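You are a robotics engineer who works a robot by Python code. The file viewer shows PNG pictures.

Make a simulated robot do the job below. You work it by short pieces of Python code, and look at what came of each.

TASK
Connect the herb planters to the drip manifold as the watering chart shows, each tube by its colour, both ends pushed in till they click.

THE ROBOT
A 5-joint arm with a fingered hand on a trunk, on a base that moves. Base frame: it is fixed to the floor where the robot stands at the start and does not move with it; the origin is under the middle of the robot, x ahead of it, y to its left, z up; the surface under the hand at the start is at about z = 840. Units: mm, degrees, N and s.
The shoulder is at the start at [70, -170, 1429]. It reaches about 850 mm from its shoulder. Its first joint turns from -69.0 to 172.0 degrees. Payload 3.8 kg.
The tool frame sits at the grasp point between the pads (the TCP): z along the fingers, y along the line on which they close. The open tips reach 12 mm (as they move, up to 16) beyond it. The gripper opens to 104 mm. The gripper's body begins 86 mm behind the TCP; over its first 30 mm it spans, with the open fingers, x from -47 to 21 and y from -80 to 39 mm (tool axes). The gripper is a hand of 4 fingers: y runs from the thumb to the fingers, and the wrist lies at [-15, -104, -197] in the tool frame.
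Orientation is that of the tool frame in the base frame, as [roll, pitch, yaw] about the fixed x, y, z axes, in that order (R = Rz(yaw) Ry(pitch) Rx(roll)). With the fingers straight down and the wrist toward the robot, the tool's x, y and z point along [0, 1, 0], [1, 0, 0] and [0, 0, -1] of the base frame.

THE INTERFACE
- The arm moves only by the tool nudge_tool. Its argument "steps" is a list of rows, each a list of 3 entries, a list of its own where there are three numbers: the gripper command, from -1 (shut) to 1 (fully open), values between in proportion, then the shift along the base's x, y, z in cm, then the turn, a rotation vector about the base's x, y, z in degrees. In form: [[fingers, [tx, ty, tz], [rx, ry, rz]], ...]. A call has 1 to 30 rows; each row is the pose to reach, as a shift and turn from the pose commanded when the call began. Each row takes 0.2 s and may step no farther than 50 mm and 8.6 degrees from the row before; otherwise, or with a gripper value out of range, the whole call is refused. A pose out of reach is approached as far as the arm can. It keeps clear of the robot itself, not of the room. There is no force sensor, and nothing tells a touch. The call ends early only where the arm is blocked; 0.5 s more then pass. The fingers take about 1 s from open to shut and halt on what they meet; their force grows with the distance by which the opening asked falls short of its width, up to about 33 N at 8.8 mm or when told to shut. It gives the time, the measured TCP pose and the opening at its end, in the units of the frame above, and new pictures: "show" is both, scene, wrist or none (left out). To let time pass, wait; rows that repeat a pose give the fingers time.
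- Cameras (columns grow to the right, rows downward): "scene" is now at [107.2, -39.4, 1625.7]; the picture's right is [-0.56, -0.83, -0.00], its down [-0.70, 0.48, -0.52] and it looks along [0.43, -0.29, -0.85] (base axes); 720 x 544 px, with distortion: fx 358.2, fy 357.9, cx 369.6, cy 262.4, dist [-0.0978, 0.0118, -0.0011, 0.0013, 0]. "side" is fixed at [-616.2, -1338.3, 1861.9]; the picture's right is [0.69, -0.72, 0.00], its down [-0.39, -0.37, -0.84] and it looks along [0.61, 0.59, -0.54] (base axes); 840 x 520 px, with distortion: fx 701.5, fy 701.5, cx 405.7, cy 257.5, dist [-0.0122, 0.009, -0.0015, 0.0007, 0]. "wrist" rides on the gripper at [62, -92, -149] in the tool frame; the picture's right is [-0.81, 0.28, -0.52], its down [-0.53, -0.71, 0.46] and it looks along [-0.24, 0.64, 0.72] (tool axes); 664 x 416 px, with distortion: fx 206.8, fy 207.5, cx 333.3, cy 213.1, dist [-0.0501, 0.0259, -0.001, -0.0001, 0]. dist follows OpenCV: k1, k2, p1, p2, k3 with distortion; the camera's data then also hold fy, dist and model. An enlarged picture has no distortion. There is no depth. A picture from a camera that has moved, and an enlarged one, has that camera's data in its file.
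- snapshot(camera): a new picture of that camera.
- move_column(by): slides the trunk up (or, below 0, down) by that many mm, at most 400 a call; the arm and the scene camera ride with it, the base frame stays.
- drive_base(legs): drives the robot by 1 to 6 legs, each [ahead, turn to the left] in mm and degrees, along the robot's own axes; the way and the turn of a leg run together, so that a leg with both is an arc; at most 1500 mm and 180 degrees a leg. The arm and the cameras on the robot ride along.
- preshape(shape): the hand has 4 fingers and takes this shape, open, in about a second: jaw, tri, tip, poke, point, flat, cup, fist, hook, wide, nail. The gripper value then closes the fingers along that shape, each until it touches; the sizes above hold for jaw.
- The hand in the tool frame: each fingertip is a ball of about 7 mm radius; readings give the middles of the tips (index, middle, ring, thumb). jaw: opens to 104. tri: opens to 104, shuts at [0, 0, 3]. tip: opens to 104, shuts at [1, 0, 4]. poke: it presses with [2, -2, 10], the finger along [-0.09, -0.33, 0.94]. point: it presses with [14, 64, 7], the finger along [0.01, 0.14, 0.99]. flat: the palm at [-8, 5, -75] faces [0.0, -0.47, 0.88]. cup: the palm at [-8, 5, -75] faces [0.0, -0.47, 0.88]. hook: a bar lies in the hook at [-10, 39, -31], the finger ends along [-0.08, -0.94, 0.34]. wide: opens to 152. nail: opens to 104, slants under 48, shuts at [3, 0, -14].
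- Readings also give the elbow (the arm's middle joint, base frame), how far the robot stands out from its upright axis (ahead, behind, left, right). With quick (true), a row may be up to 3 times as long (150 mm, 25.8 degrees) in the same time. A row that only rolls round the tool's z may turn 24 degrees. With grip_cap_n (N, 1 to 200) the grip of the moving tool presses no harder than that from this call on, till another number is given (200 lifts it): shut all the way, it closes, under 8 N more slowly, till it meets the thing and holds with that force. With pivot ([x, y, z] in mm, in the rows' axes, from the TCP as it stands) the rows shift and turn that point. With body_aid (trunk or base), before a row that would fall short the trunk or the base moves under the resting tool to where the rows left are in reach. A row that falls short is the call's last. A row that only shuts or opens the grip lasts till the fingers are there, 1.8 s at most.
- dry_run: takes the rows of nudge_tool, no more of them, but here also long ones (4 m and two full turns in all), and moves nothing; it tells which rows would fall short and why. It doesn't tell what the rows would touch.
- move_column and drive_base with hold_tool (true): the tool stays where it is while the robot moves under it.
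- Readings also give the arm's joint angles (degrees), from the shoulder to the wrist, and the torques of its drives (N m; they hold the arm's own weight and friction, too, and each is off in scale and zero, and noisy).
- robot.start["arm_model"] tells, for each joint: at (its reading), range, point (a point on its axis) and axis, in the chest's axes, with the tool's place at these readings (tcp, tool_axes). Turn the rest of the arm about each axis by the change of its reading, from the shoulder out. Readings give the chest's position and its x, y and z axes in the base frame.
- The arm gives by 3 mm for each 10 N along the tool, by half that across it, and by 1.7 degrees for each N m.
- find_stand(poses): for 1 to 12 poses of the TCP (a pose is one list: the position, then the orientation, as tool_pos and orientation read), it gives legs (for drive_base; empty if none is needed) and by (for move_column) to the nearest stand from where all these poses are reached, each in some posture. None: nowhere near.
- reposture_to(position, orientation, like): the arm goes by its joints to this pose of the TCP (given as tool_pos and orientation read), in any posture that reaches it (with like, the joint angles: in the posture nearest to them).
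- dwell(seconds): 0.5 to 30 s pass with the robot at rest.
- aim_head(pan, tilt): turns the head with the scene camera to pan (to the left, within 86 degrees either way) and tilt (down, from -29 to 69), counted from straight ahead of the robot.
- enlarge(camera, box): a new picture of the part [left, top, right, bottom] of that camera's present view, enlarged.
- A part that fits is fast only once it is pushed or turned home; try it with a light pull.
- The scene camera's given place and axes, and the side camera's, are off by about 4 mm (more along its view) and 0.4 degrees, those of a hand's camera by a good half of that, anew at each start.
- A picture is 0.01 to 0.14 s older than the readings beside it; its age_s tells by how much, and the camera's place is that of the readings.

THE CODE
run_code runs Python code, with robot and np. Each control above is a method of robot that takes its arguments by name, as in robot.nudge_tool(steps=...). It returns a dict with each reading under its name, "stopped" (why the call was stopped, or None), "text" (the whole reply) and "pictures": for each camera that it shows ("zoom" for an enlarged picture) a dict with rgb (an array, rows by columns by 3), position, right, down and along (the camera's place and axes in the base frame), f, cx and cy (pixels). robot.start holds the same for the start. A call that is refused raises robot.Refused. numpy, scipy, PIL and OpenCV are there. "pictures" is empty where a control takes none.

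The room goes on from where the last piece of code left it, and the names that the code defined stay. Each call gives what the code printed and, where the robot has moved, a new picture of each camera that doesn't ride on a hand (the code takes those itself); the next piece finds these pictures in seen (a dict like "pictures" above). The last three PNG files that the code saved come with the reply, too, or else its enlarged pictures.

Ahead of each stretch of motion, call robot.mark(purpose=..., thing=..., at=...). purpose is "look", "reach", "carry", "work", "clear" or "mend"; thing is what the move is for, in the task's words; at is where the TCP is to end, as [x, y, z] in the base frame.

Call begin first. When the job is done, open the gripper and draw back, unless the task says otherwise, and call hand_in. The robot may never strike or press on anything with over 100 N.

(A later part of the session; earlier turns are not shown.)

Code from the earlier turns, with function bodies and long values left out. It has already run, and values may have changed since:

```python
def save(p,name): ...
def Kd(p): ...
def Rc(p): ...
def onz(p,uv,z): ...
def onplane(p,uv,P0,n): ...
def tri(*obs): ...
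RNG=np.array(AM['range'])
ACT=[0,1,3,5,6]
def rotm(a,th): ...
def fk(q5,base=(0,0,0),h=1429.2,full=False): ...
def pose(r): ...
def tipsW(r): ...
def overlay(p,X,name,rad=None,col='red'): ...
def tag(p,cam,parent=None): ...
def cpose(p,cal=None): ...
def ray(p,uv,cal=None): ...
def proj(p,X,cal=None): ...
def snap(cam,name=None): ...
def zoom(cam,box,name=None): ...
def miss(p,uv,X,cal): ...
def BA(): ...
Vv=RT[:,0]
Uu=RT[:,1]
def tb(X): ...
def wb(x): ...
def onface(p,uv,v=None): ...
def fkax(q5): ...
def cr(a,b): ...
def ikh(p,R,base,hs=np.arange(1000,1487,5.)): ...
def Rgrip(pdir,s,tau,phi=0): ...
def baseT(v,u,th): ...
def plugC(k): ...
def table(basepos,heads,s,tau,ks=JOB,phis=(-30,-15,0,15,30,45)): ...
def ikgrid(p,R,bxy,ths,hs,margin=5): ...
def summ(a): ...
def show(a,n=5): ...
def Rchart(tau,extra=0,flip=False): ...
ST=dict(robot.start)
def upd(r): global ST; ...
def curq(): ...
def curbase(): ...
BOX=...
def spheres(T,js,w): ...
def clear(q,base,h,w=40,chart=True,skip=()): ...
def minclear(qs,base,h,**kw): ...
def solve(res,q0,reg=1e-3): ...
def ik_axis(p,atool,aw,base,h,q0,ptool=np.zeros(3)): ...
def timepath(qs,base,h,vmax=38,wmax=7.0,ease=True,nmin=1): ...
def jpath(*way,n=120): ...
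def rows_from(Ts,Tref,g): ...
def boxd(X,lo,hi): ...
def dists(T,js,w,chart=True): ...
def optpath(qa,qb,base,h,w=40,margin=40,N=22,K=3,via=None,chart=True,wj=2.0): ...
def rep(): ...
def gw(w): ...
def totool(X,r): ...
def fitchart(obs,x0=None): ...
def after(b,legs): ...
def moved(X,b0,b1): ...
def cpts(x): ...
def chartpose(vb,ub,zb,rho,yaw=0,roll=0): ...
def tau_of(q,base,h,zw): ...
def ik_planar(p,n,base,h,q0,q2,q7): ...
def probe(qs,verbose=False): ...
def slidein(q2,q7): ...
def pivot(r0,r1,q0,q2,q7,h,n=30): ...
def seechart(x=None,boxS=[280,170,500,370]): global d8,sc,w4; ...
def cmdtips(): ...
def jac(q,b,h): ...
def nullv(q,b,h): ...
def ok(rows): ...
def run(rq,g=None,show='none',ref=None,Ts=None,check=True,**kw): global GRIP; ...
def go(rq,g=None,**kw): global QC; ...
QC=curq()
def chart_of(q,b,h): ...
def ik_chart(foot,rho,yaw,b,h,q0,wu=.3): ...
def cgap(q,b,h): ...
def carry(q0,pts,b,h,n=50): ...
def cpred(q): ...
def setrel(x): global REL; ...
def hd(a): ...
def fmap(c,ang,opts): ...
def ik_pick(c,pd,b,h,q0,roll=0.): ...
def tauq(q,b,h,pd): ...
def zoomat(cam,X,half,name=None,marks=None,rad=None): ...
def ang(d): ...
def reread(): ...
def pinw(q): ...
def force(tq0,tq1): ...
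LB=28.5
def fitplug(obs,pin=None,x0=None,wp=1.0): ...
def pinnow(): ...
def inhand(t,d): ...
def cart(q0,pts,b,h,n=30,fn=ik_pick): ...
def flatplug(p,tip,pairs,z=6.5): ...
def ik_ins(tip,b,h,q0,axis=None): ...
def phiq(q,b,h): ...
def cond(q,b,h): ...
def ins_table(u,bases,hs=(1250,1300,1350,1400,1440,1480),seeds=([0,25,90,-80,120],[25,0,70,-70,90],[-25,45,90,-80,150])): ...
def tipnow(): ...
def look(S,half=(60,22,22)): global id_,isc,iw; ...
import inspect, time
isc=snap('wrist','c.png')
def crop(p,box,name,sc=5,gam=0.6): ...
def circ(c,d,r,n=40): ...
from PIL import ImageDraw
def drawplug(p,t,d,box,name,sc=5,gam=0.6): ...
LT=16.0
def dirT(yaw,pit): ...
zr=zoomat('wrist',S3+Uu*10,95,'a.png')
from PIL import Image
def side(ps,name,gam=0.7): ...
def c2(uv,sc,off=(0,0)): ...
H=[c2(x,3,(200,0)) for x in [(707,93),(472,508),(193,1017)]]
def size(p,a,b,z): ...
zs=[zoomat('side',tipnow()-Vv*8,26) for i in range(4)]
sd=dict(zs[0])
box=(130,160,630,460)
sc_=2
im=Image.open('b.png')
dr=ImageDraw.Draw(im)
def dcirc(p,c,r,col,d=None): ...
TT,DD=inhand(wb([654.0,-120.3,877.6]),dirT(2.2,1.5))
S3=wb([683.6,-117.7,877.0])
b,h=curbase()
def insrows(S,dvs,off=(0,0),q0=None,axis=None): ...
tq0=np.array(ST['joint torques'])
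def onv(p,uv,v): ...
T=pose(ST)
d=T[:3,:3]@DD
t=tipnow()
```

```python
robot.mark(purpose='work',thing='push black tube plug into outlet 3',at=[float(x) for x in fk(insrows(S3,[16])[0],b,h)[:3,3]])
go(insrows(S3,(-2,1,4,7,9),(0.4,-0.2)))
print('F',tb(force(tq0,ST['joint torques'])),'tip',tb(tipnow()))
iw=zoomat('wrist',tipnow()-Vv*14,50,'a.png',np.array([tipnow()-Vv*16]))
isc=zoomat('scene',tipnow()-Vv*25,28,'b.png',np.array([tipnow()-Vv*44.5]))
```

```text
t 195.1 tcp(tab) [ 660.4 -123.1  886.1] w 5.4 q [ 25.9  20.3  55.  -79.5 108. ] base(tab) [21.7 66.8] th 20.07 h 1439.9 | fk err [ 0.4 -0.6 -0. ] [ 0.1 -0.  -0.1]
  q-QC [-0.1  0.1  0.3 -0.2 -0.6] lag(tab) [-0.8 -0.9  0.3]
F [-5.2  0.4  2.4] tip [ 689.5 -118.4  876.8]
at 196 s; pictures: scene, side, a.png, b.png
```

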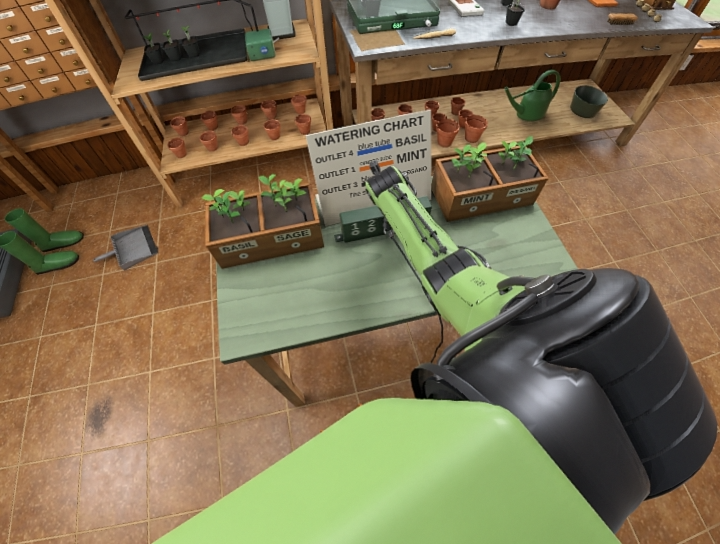

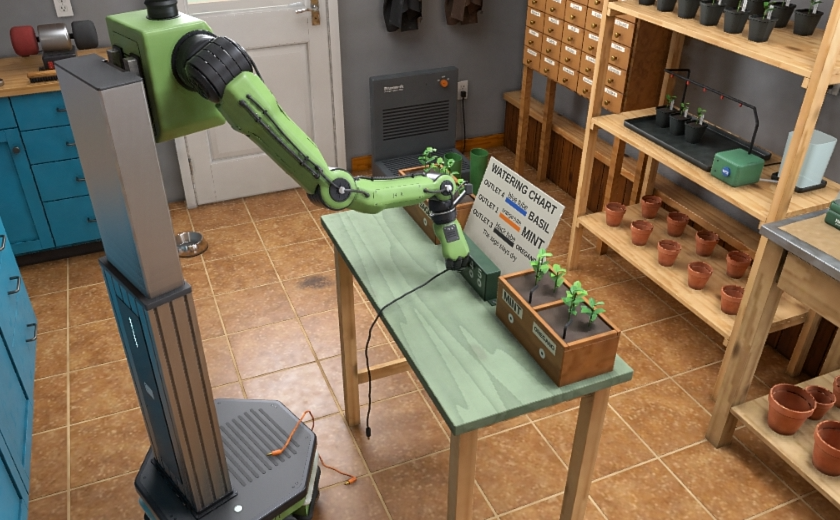

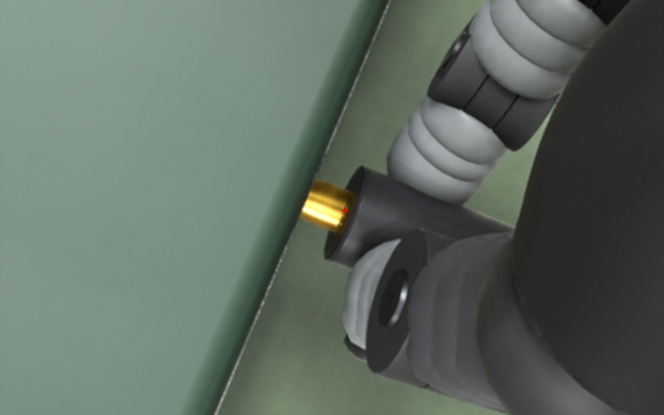

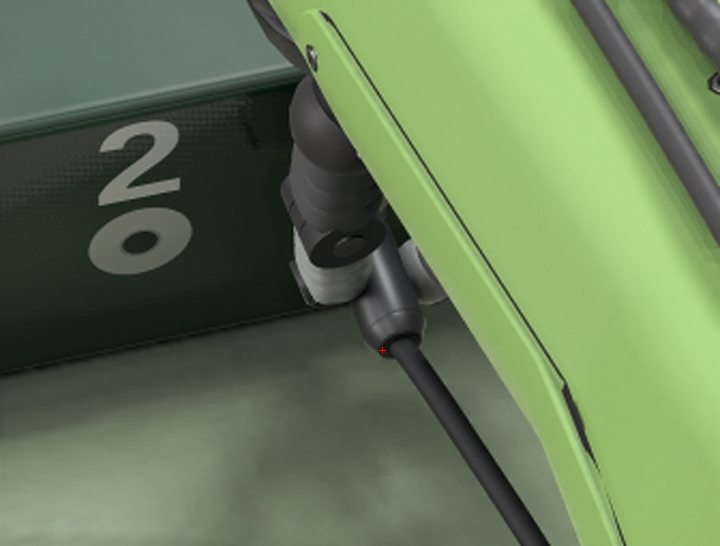

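```python
def push(ds,dz=0,du=0):
    """straight along v from the commanded pose"""
    b,h=curbase();T=fk(QC,b,h);t=T[:3,3]+T[:3,:3]@TT
    return go(insrows(t,ds,(du,dz)))
push((3,6,8.5,10.5,11.5))
print('F',tb(force(tq0,ST['joint torques'])),'tip',tb(tipnow()))
iw=zoomat('wrist',tipnow()-Vv*18,50,'a.png',np.array([tipnow()-Vv*16]))
isc=zoomat('scene',tipnow()-Vv*25,28,'b.png',np.array([tipnow()-Vv*44.5]))
id_=zoomat('side',tipnow()-Vv*25,26,'c.png')
```

```text
t 197.2 tcp(tab) [ 670.6 -123.2  885. ] w 5.2 q [ 28.3  20.2  50.7 -77.5 107.3] base(tab) [20.1 68.3] th 20.07 h 1439.7 | fk err [-1.8  2.3 -1. ] [ 0.1  0.1 -0. ]
  q-QC [-0.7  0.   0.8 -0.4 -0.4] lag(tab) [-3.8 -0.7 -1.5]
F [-12.7   0.    7.1] tip [ 699.6 -118.5  875.8]
at 198 s; pictures: scene, side, a.png, b.png, c.png
```

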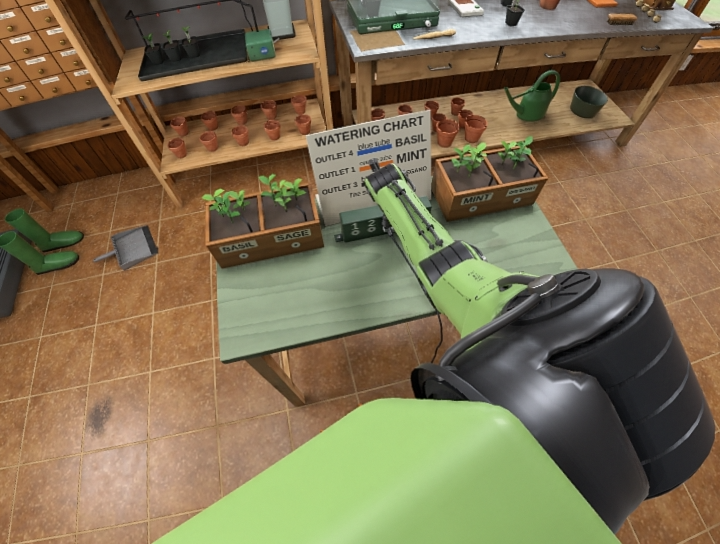

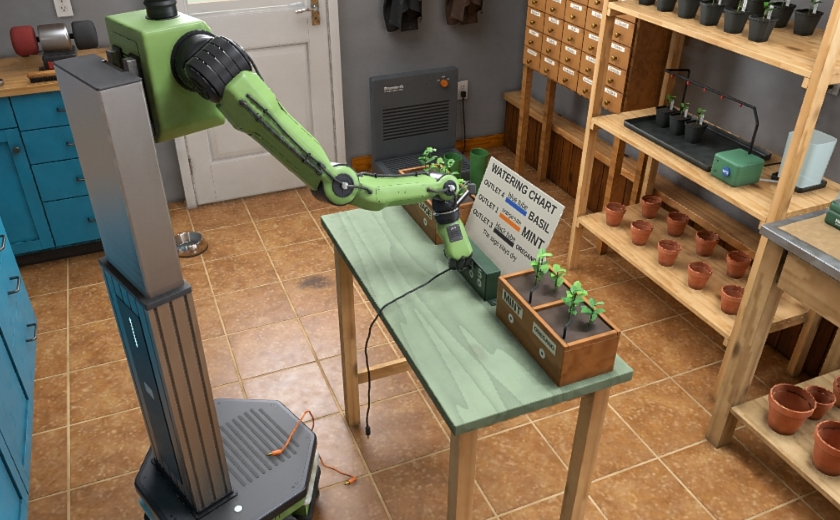

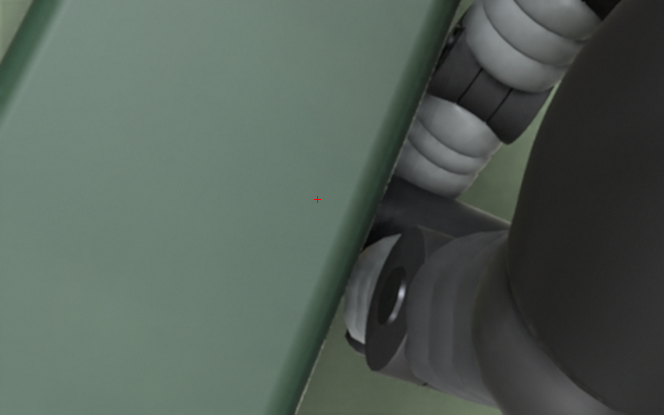

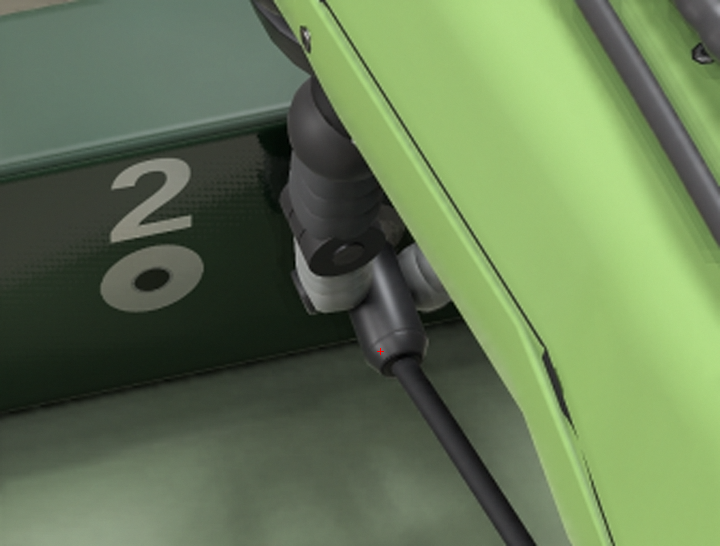

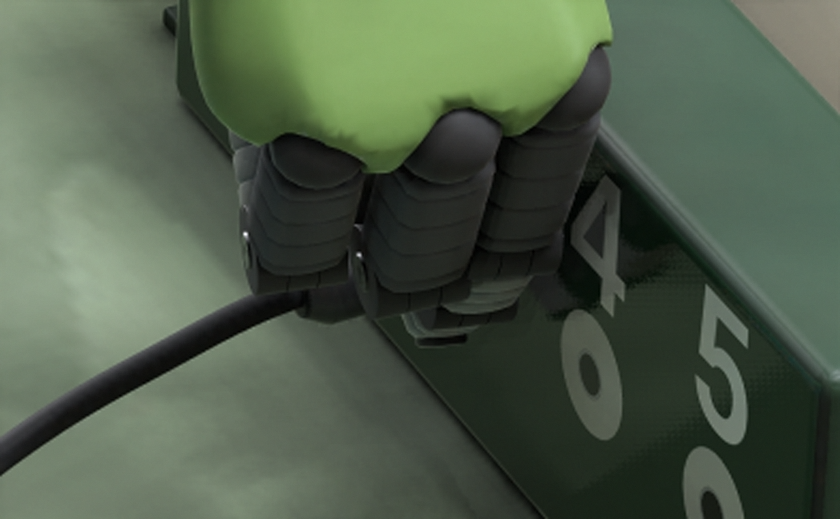

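```python
crop(isc,(280,170,520,400),'a.png',4,0.5)
crop(id_,(230,220,470,380),'b.png',4,0.5)
print('ring2 scene',tb(onv(isc,(152,278),683.6)))
for z in (877,878.1,879): print(tb(onz(isc,(398,364),z)))
print(tb(tipsW(ST)[0]),tb(tipsW(ST)[3]))
```

```text
ring2 scene [683.6 -77.  877.9]
[ 650.4 -120.8  877. ]
[ 649.6 -120.5  878.1]
[ 649.  -120.3  879. ]
[ 671.9 -132.2  876.3] [ 670.1 -112.   886.1]
at 198 s; pictures: a.png, b.png
```

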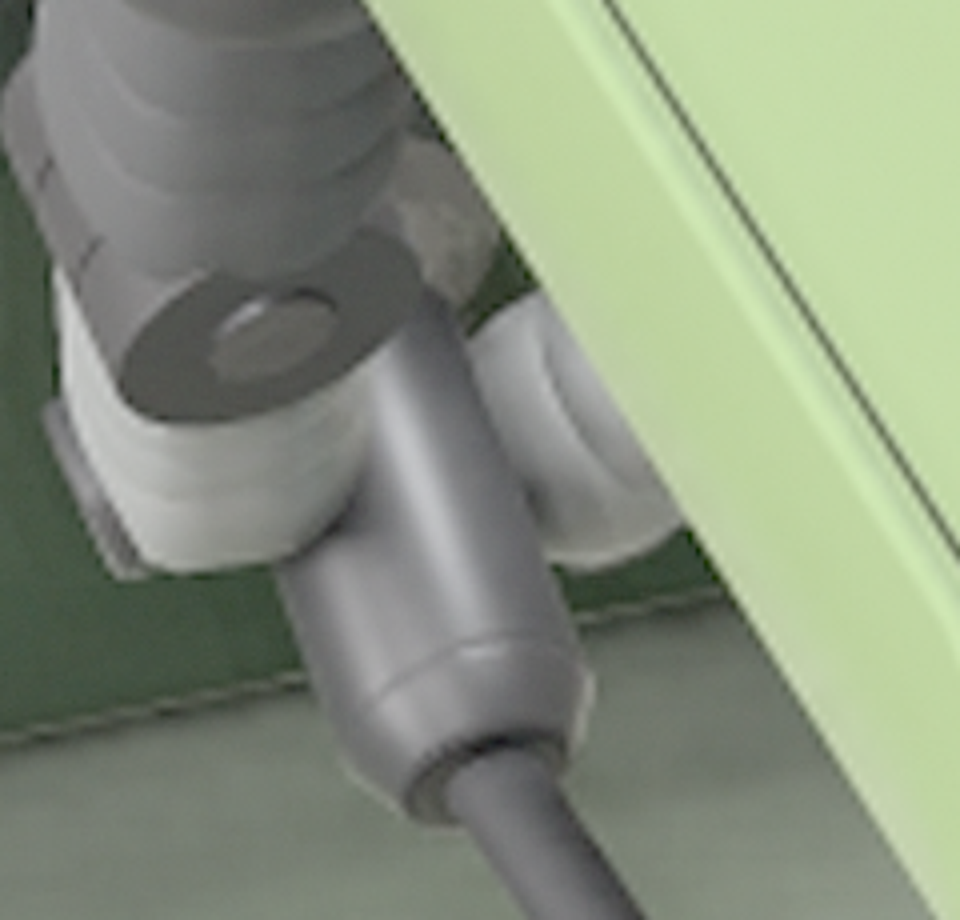

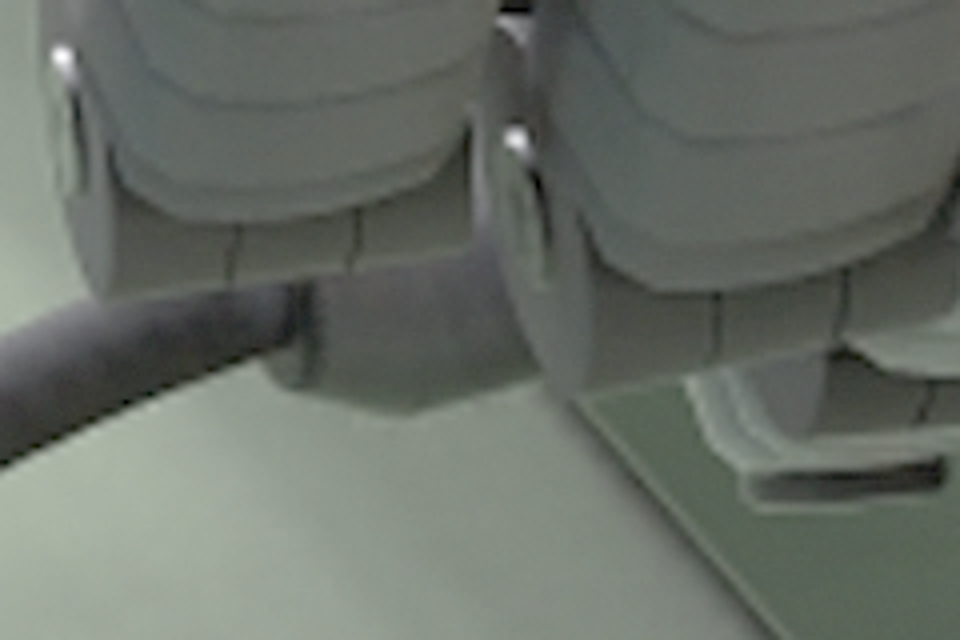

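```python
b,h=curbase()
print('now',tb(fk(QC,b,h)[:3,3]),tb(pose(ST)[:3,3]))
PINC=np.array([0.7,-1.0,3.7])   # middle between the tips when shut on a plug
T=pose(ST);pin=T[:3,3]+T[:3,:3]@PINC;print('pin',tb(pin),tb(pinnow()))
def pinrows(P,q0=None):
    b,h=curbase();q=QC if q0 is None else q0;qs=[]
    for p in P:
        q,e=ik_axis(p,DD,Vv,b,h,q,PINC);assert e<0.05,e;qs.append(q)
    return np.array(qs)
goal=wb([661,-117.7,877.5])
Tc=fk(QC,b,h);pc=Tc[:3,3]+Tc[:3,:3]@PINC;print(tb(pc))
p1=pc-Vv*4
rq=pinrows([p1,p1,p1+(goal-p1)*0.5-Vv*2,goal,goal]);print(rq, gw(24))
robot.mark(purpose='mend',thing='regrip black tube plug in outlet 3',at=[float(x) for x in fk(rq[-1],b,h)[:3,3]])
go(rq[:4],g=[-1,gw(25),gw(25),gw(25)])
isc=zoomat('scene',S3-Vv*15,28,'b.png')
iw=zoomat('wrist',S3-Vv*15,50,'a.png')
id_=zoomat('side',S3-Vv*15,26,'c.png')
print(tb(tipsW(ST)[0]),tb(tipsW(ST)[3]))
tq1=np.array(ST['joint torques']);print(tb(force(tq0,tq1)))
```

```text
now [ 671.8 -121.1  885.5] [ 670.6 -123.2  885. ]
pin [ 671.9 -121.1  882. ] [ 671.  -122.1  881.2]
[ 673.2 -118.9  882.6]
[[ 27.9  20.2  51.6 -77.9 108. ]
 [ 27.9  20.2  51.6 -77.9 108. ]
 [ 26.5  20.1  53.5 -78.5 108.5]
 [ 26.2  20.   53.6 -78.2 108.6]
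 [ 26.2  20.   53.6 -78.2 108.6]] -0.5384615384615384
t 199.6 tcp(tab) [ 662.6 -121.7  881.8] w 27.5 q [ 25.9  20.1  54.1 -78.3 108.2] base(tab) [24.2 68.5] th 20.07 h 1439.6 | fk err [ 1.3  0.7 -0.6] [ 0.1 -0.1  0. ]
  q-QC [-0.3  0.1  0.5 -0.1 -0.4] lag(tab) [-0.3 -1.   0.8]
[ 662.8 -138.6  871.7] [ 662.7 -102.2  887.5]
[0.2 0.1 0.6]
at 200 s; pictures: scene, side, b.png, a.png, c.png
```

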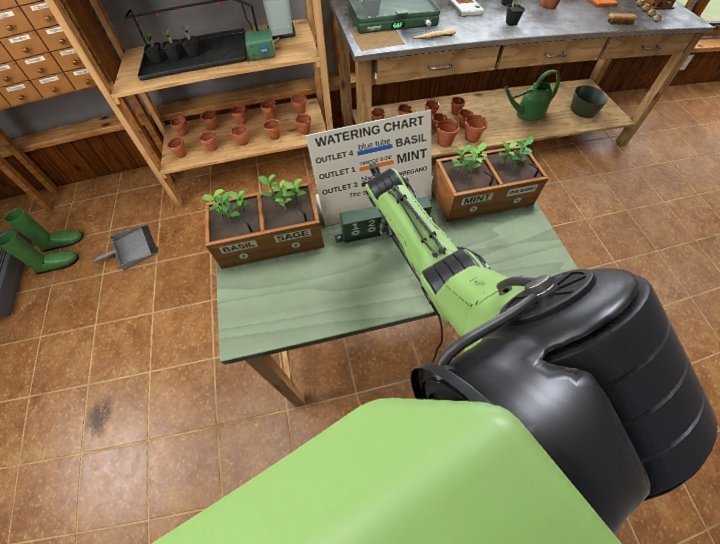

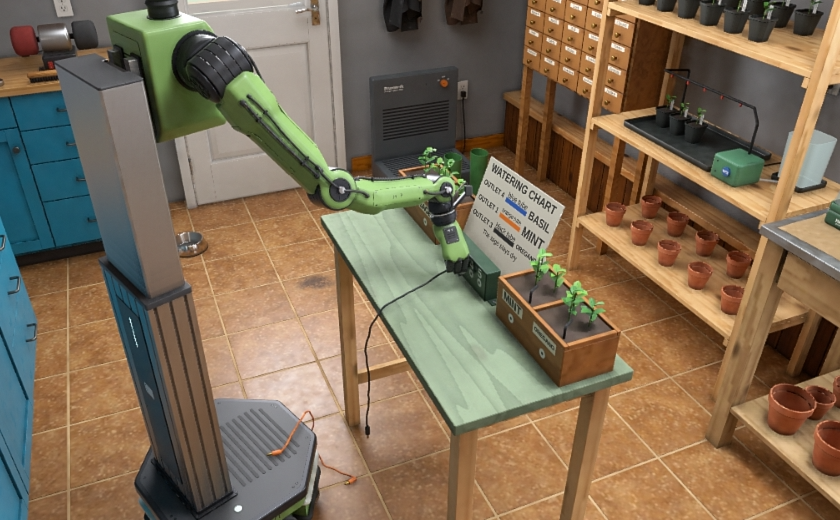

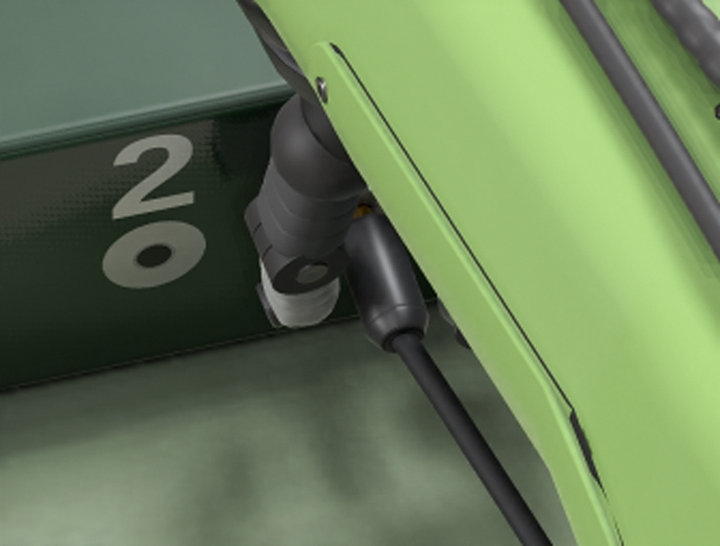

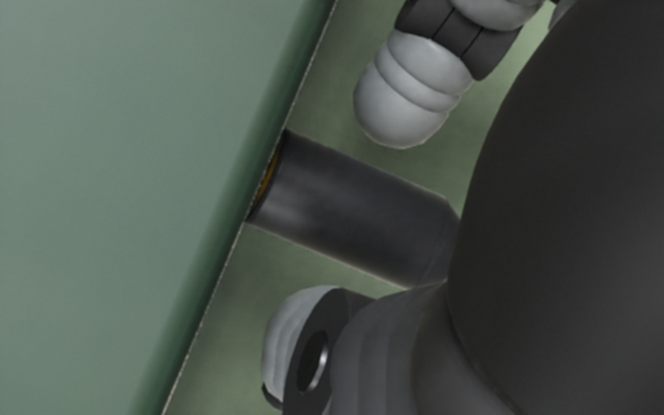

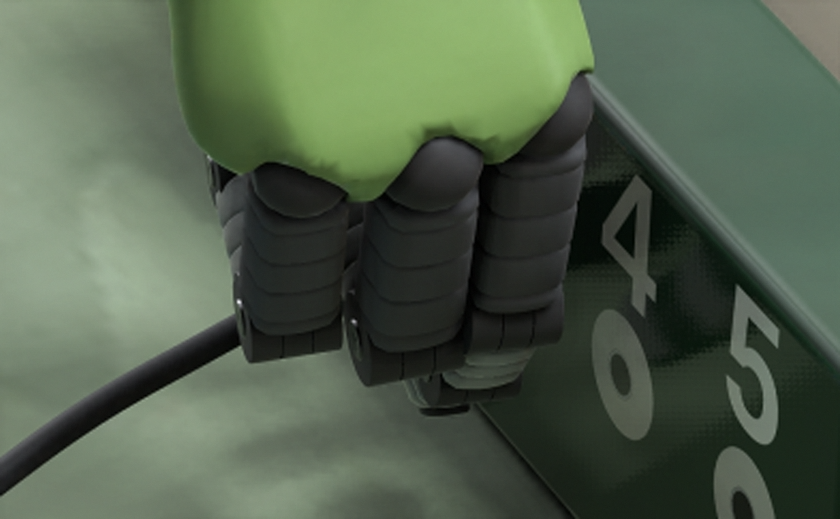

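```python
print('front',tb(onz(iw,(266,175),877)),'cone start',tb(onz(iw,(428,242),877)))
b,h=curbase()
Tc=fk(QC,b,h);pc=Tc[:3,3]+Tc[:3,:3]@PINC
p1=pc+Uu*1.6+np.array([0,0,-2.0])
rq=pinrows([p1,p1])
go(rq,g=[gw(18),-1],grip_cap_n=22)
tq1=np.array(ST['joint torques']);print('F',tb(force(tq0,tq1)),tb(tipsW(ST)[0]),tb(tipsW(ST)[3]))
robot.mark(purpose='work',thing='push black tube plug home in outlet 3',at=[float(x) for x in fk(QC,b,h)[:3,3]+Vv*6])
push((3,6,8,10))
print('F',tb(force(tq1,ST['joint torques'])),tb(tipsW(ST)[0]),tb(tipsW(ST)[3]))
isc=zoomat('scene',S3-Vv*15,28,'b.png')
iw=zoomat('wrist',S3-Vv*15,50,'a.png')
id_=zoomat('side',S3-Vv*15,26,'c.png')
```

```text
front [ 678.1 -118.   877. ] cone start [ 654.1 -118.5  877. ]
t 201.7 tcp(tab) [ 662.2 -119.3  878.9] w 5.6 q [ 26.1  20.   53.6 -78.  108.1] base(tab) [23.3 68. ] th 20.08 h 1440.6 | fk err [ 0.4 -1.   2.1] [ 0.  -0.2  0.1]
  q-QC [-0.2  0.2  0.6 -0.2 -0.6] lag(tab) [ 0.  -1.7  1.6]
F [-0.2  2.9 -3. ] [ 664.  -125.8  872. ] [ 663.6 -107.9  881. ]
t 202.9 tcp(tab) [ 666.4 -120.7  877.9] w 5.3 q [ 27.9  19.9  50.1 -76.6 107.7] base(tab) [21.4 67.6] th 20.06 h 1439.9 | fk err [-0.9  0.1 -0.6] [-0.   0.  -0.2]
  q-QC [-1.   0.1  1.4 -0.8 -0.3] lag(tab) [-5.3 -2.  -1.3]
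F [-16.4   0.6   7.9] [ 668.  -127.7  870.5] [ 664.7 -108.9  880.1]
at 203 s; pictures: scene, side, b.png, a.png, c.png
```

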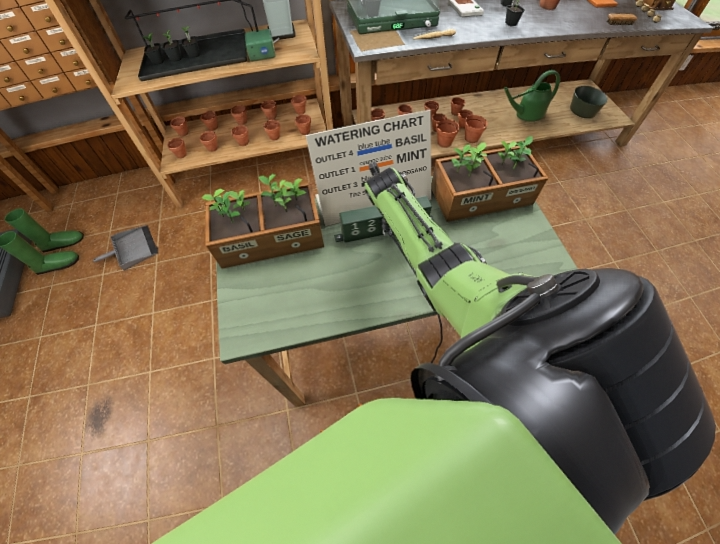

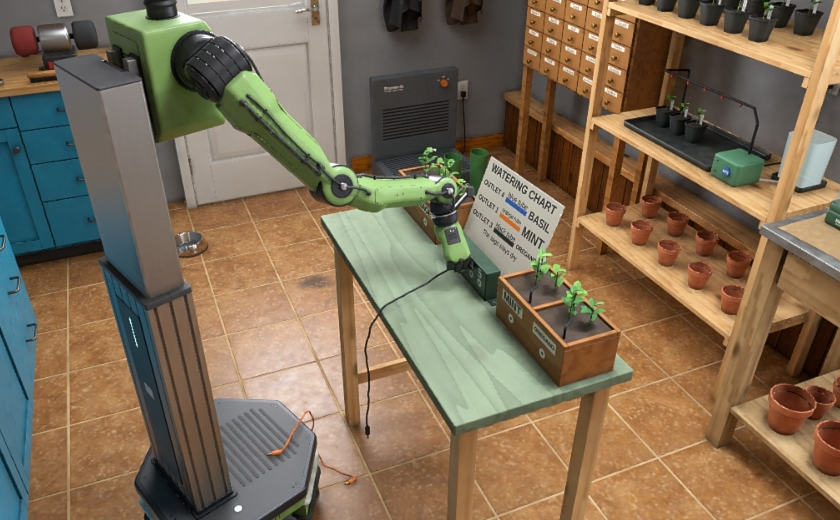

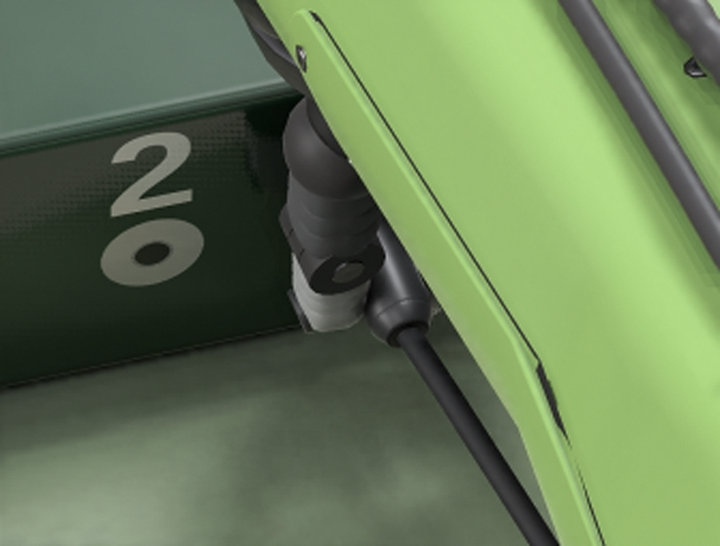

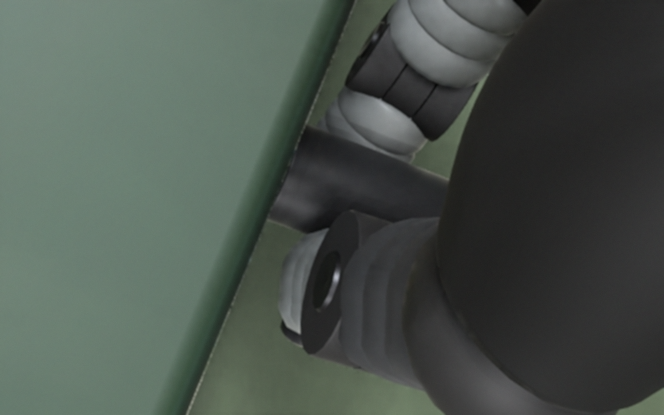

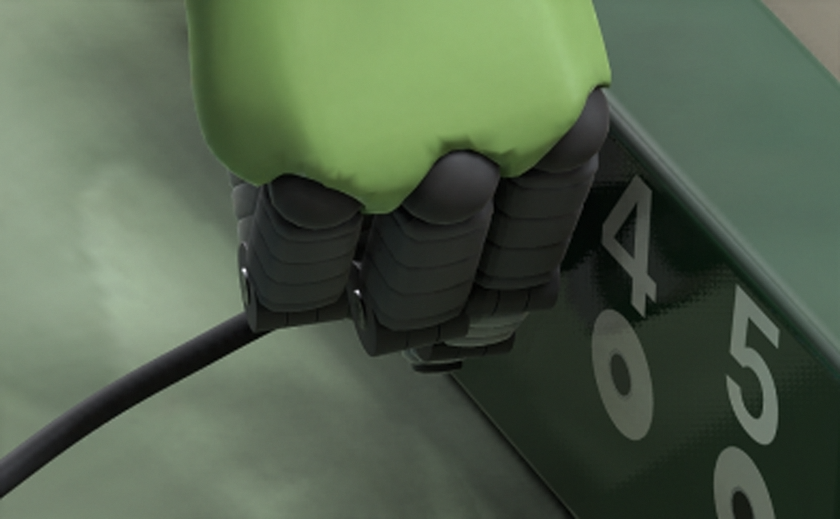

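```python
def rearrep(uv,r2):
    s=onv(isc,r2,683.6);print('ring2',tb(s),'rear',tb(onz(isc,uv,s[2])))
rearrep((405,333),(152,252))
b,h=curbase();T=fk(QC,b,h);t=T[:3,3]+T[:3,:3]@TT
rq=np.vstack([insrows(t,[2],(1.0,0.7)),insrows(t,[4.5],(1.8,1.2)),insrows(t,[6.5],(2.3,1.5))])
go(rq)
print('F',tb(force(tq1,ST['joint torques'])),tb(tipsW(ST)[0]),tb(tipsW(ST)[3]))
isc=zoomat('scene',S3-Vv*15,28,'b.png')
iw=zoomat('wrist',S3-Vv*15,50,'a.png')
id_=zoomat('side',S3-Vv*15,26,'c.png')
```

```text
ring2 [683.6 -77.  878.2] rear [ 650.6 -122.3  878.2]
t 203.8 tcp(tab) [ 671.8 -119.3  878.9] w 4.4 q [ 29.8  19.7  47.1 -75.7 107.2] base(tab) [22.  67.5] th 20.07 h 1439.9 | fk err [ 0.   0.6 -1.5] [0.  0.  0.1]
  q-QC [-0.9  0.1  1.  -0.9 -0.3] lag(tab) [-6.5 -1.9 -2.7]
F [-18.8  -0.4   7.4] [ 673.3 -126.3  871.4] [ 670.5 -108.8  880.6]
at 205 s; pictures: scene, side, b.png, a.png, c.png
```

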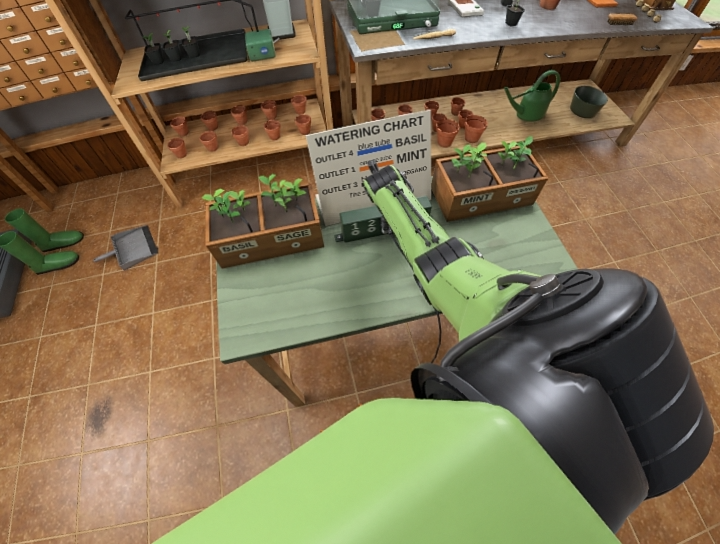

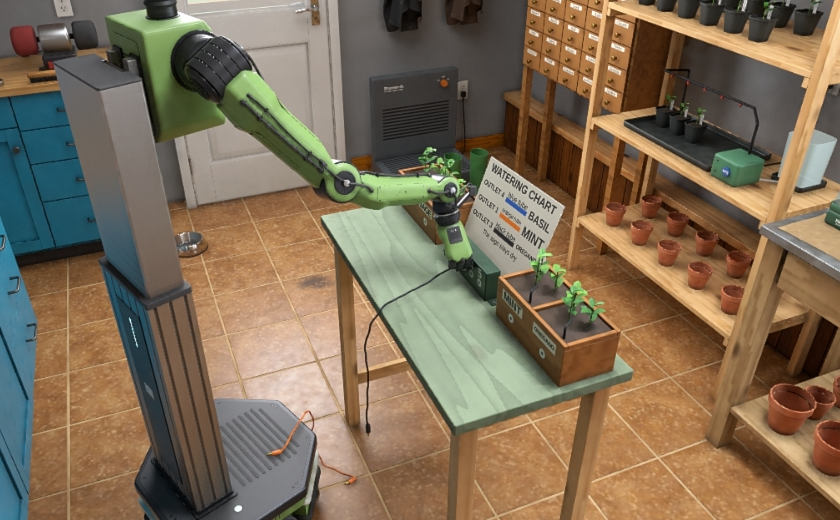

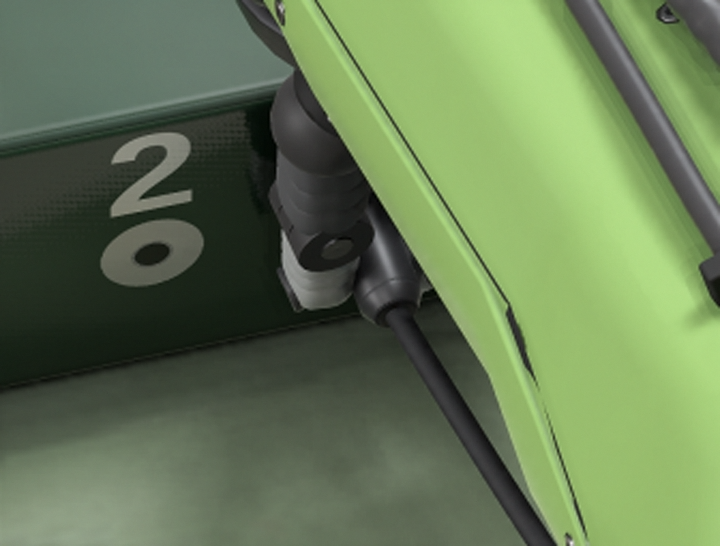

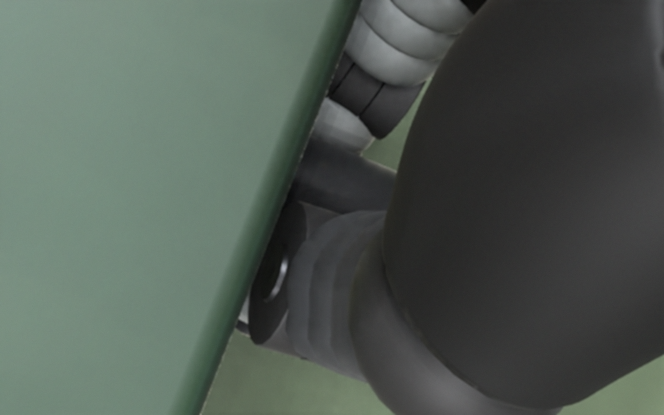

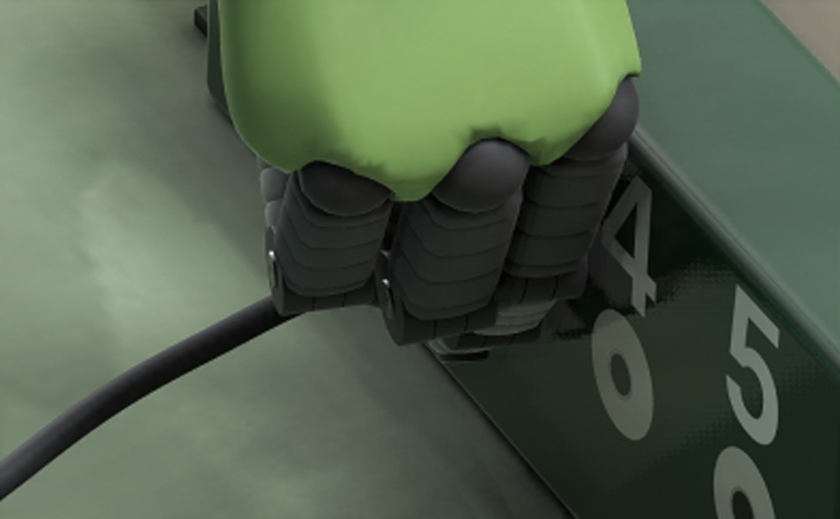

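```python
rearrep((394,314),(152,252))
b,h=curbase();T=fk(QC,b,h);t=T[:3,3]+T[:3,:3]@TT
rq=np.vstack([insrows(t,[-5],(-1.0,-0.7)),insrows(t,[-10],(-2.2,-1.4)),insrows(t,[-13],(-2.8,-1.6))])
go(rq)
print('F',tb(force(tq1,ST['joint torques'])),tb(tipsW(ST)[0]),tb(tipsW(ST)[3]))
isc=zoomat('scene',S3-Vv*15,28,'b.png')
```

```text
ring2 [683.6 -77.  878.2] rear [ 655.8 -121.4  878.2]
t 205.5 tcp(tab) [ 667.9 -118.9  878.7] w 5.1 q [ 27.2  19.9  51.8 -77.  108. ] base(tab) [24.8 68.9] th 20.12 h 1440.6 | fk err [2.  0.7 2.2] [ 0.  -0.1 -0. ]
  q-QC [-0.   0.1  0.3  0.1 -0.4] lag(tab) [1.6 0.  1.6]
F [ 3.6  2.4 -3.9] [ 669.6 -125.9  871.3] [ 670.6 -109.   881.3]
at 206 s; pictures: scene, side, b.png
```

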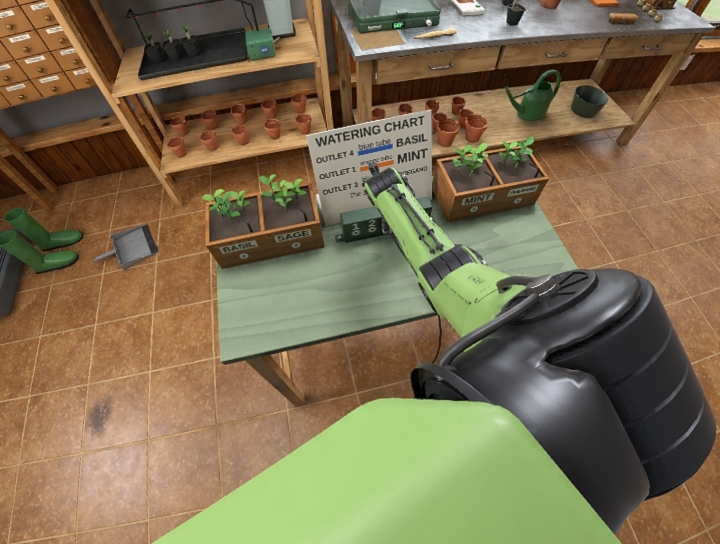

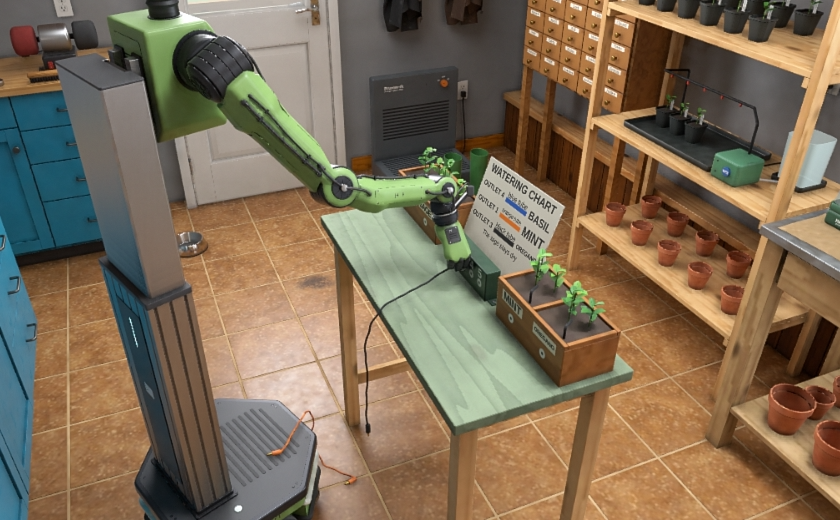

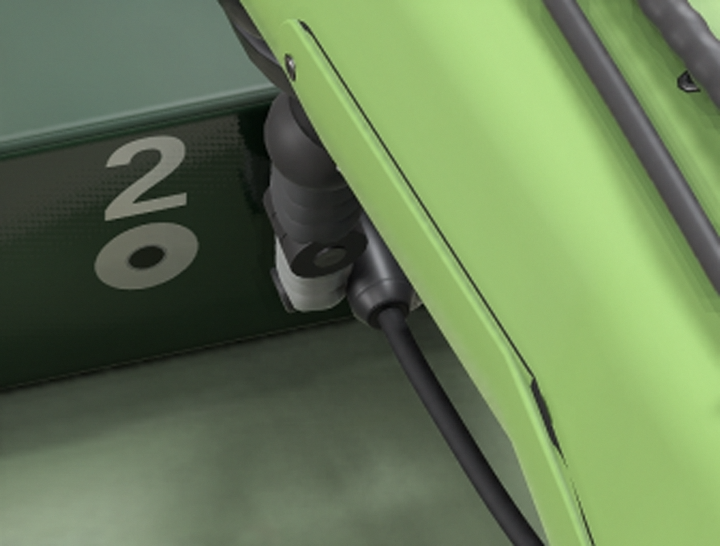

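```python
rearrep((386,316),(146,256))
h1=zoom('side',[320,385,420,447],'a.png')
h2=zoom('scene',[380,280,500,400],'b.png')
h3=zoom('side',[230,240,560,520],'c.png')
print(BOX)
```

```text
ring2 [683.6 -77.  878. ] rear [ 656.6 -121.   878. ]
{'table': ([435, -590, 810], [863, 346, 840]), 'plR': ([682, -575, 840], [822, -294, 955]), 'plL': ([682, 53, 840], [822, 331, 955]), 'man': ([682, -240, 840], [724, -2, 925]), 'plantsR': ([705, -560, 955], [815, -310, 1040]), 'plantsL': ([705, 70, 955], [815, 315, 1040])}
at 206 s; pictures: a.png, b.png, c.png
```

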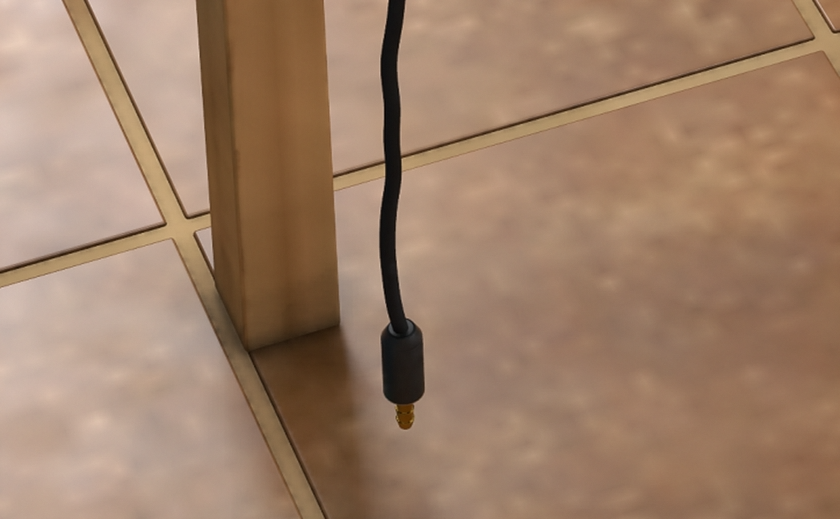

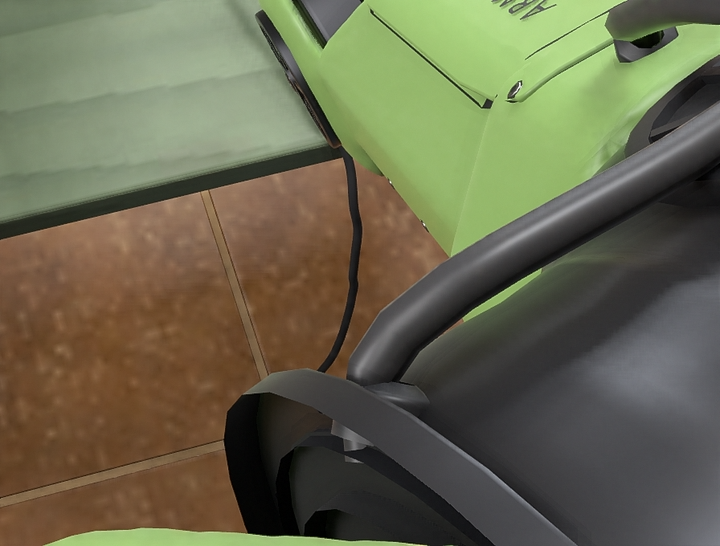

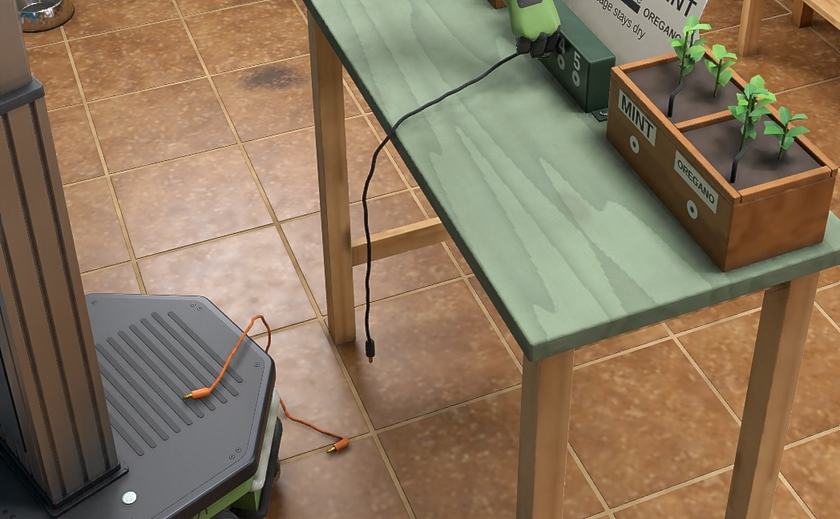

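```python
print('edge crossing',tb(onz(h3,(391,131),843)))
# match tube in the scene with the tube in the side picture
sidept=[(h3,(376,153)),(h3,(365,195)),(h3,(369,245)),(h3,(367,300)),(h3,(366,325)),(h1,(400,328)),(h1,(403,400)),(h1,(406,426))]
scpt=np.array([(345,155),(353,185),(356,225),(353,265),(351,305),(343,338),(325,368)],float)
for uv in scpt:
    best=None
    for (p1,a),(p2,c) in zip(sidept,sidept[1:]):
        if p1 is not p2: continue
        for s in np.linspace(0,1,21):
            X,e=tri((p1,np.array(a)*(1-s)+np.array(c)*s),(h2,uv))
            if best is None or e[0]<best[1]:best=(X,e[0])
    print(uv,tb(best[0]),best[1])
for u in (-120,-135,-150,-165):
    o,d=ray(h1,(403,366));X=o+d*((u-o@Uu)/(d@Uu));o,d=ray(h1,(406,426));Y=o+d*((u-o@Uu)/(d@Uu));print(u,'body mid',tb(X),'tip',tb(Y))
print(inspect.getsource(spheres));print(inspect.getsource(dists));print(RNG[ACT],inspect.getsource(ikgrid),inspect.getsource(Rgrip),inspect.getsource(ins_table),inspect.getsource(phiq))
```

```text
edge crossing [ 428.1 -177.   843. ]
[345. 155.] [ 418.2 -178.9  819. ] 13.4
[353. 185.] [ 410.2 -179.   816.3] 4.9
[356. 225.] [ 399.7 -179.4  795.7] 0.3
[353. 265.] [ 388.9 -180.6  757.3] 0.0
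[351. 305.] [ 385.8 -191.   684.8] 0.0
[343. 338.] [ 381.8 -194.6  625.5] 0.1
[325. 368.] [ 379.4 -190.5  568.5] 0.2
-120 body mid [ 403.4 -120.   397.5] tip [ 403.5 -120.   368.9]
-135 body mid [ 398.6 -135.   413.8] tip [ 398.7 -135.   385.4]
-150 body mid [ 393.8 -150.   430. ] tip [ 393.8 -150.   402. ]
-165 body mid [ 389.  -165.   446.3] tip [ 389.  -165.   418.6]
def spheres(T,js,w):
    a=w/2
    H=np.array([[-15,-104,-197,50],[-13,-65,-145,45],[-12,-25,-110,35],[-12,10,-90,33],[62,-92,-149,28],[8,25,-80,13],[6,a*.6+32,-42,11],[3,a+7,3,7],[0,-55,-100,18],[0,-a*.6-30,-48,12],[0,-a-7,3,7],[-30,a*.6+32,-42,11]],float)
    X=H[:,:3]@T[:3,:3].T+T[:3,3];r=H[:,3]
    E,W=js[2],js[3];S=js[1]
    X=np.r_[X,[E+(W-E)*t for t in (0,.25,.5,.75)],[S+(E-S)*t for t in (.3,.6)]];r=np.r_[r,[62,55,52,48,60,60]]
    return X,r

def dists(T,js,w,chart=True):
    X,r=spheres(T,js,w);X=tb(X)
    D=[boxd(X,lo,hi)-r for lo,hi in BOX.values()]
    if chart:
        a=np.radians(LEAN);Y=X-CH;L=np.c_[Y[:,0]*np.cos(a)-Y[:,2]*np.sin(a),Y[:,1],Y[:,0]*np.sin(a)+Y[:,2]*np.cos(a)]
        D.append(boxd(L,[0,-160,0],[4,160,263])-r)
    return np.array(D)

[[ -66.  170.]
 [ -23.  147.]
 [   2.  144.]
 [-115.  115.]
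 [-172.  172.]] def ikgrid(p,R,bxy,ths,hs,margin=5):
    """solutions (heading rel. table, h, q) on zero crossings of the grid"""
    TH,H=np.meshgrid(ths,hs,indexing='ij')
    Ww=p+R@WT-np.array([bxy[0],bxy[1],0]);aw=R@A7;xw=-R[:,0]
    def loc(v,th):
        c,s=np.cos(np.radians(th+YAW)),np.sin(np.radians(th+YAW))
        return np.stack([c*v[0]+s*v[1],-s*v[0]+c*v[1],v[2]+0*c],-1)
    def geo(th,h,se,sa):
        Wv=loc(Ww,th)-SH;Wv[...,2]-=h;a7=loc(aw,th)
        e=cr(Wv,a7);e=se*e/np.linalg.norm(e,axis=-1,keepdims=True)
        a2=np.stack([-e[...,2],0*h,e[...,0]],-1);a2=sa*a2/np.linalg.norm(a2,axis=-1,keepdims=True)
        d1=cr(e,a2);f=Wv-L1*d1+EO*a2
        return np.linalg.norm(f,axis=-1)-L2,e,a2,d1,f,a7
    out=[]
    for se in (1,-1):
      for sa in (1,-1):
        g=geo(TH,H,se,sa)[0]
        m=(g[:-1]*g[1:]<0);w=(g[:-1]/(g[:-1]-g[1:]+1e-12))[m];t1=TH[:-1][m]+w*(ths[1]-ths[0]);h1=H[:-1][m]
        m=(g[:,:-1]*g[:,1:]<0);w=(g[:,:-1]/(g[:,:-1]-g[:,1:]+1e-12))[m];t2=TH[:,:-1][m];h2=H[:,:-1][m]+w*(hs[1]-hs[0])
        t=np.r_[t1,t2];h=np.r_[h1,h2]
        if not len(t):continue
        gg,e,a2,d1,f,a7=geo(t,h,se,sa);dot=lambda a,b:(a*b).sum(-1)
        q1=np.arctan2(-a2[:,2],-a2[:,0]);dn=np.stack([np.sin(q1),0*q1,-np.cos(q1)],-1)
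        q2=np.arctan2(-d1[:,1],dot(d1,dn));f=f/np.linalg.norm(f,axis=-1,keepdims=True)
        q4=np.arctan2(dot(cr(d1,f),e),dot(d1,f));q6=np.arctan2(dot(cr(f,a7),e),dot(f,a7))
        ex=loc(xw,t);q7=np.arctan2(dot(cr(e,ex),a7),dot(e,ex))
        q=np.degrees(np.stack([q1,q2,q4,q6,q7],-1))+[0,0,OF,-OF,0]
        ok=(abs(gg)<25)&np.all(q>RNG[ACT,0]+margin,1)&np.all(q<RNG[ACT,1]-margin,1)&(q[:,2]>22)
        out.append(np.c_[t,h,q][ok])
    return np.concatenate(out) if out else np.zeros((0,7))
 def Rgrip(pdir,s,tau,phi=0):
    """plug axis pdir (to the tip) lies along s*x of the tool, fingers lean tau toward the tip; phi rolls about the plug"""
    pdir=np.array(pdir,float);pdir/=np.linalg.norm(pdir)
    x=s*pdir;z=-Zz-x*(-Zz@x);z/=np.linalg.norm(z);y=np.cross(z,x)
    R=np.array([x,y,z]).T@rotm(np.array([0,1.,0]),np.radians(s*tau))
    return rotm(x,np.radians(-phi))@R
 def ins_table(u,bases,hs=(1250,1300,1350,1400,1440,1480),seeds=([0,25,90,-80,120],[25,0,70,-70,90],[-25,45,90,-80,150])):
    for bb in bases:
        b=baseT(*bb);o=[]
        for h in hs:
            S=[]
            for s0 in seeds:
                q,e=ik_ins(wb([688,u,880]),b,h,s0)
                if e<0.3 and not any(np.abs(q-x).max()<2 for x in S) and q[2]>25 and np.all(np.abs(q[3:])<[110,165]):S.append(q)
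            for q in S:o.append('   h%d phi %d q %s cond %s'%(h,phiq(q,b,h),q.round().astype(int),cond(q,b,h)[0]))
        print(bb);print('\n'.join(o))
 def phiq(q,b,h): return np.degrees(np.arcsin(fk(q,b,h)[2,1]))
at 206 s; pictures: none, as the robot has not moved
```

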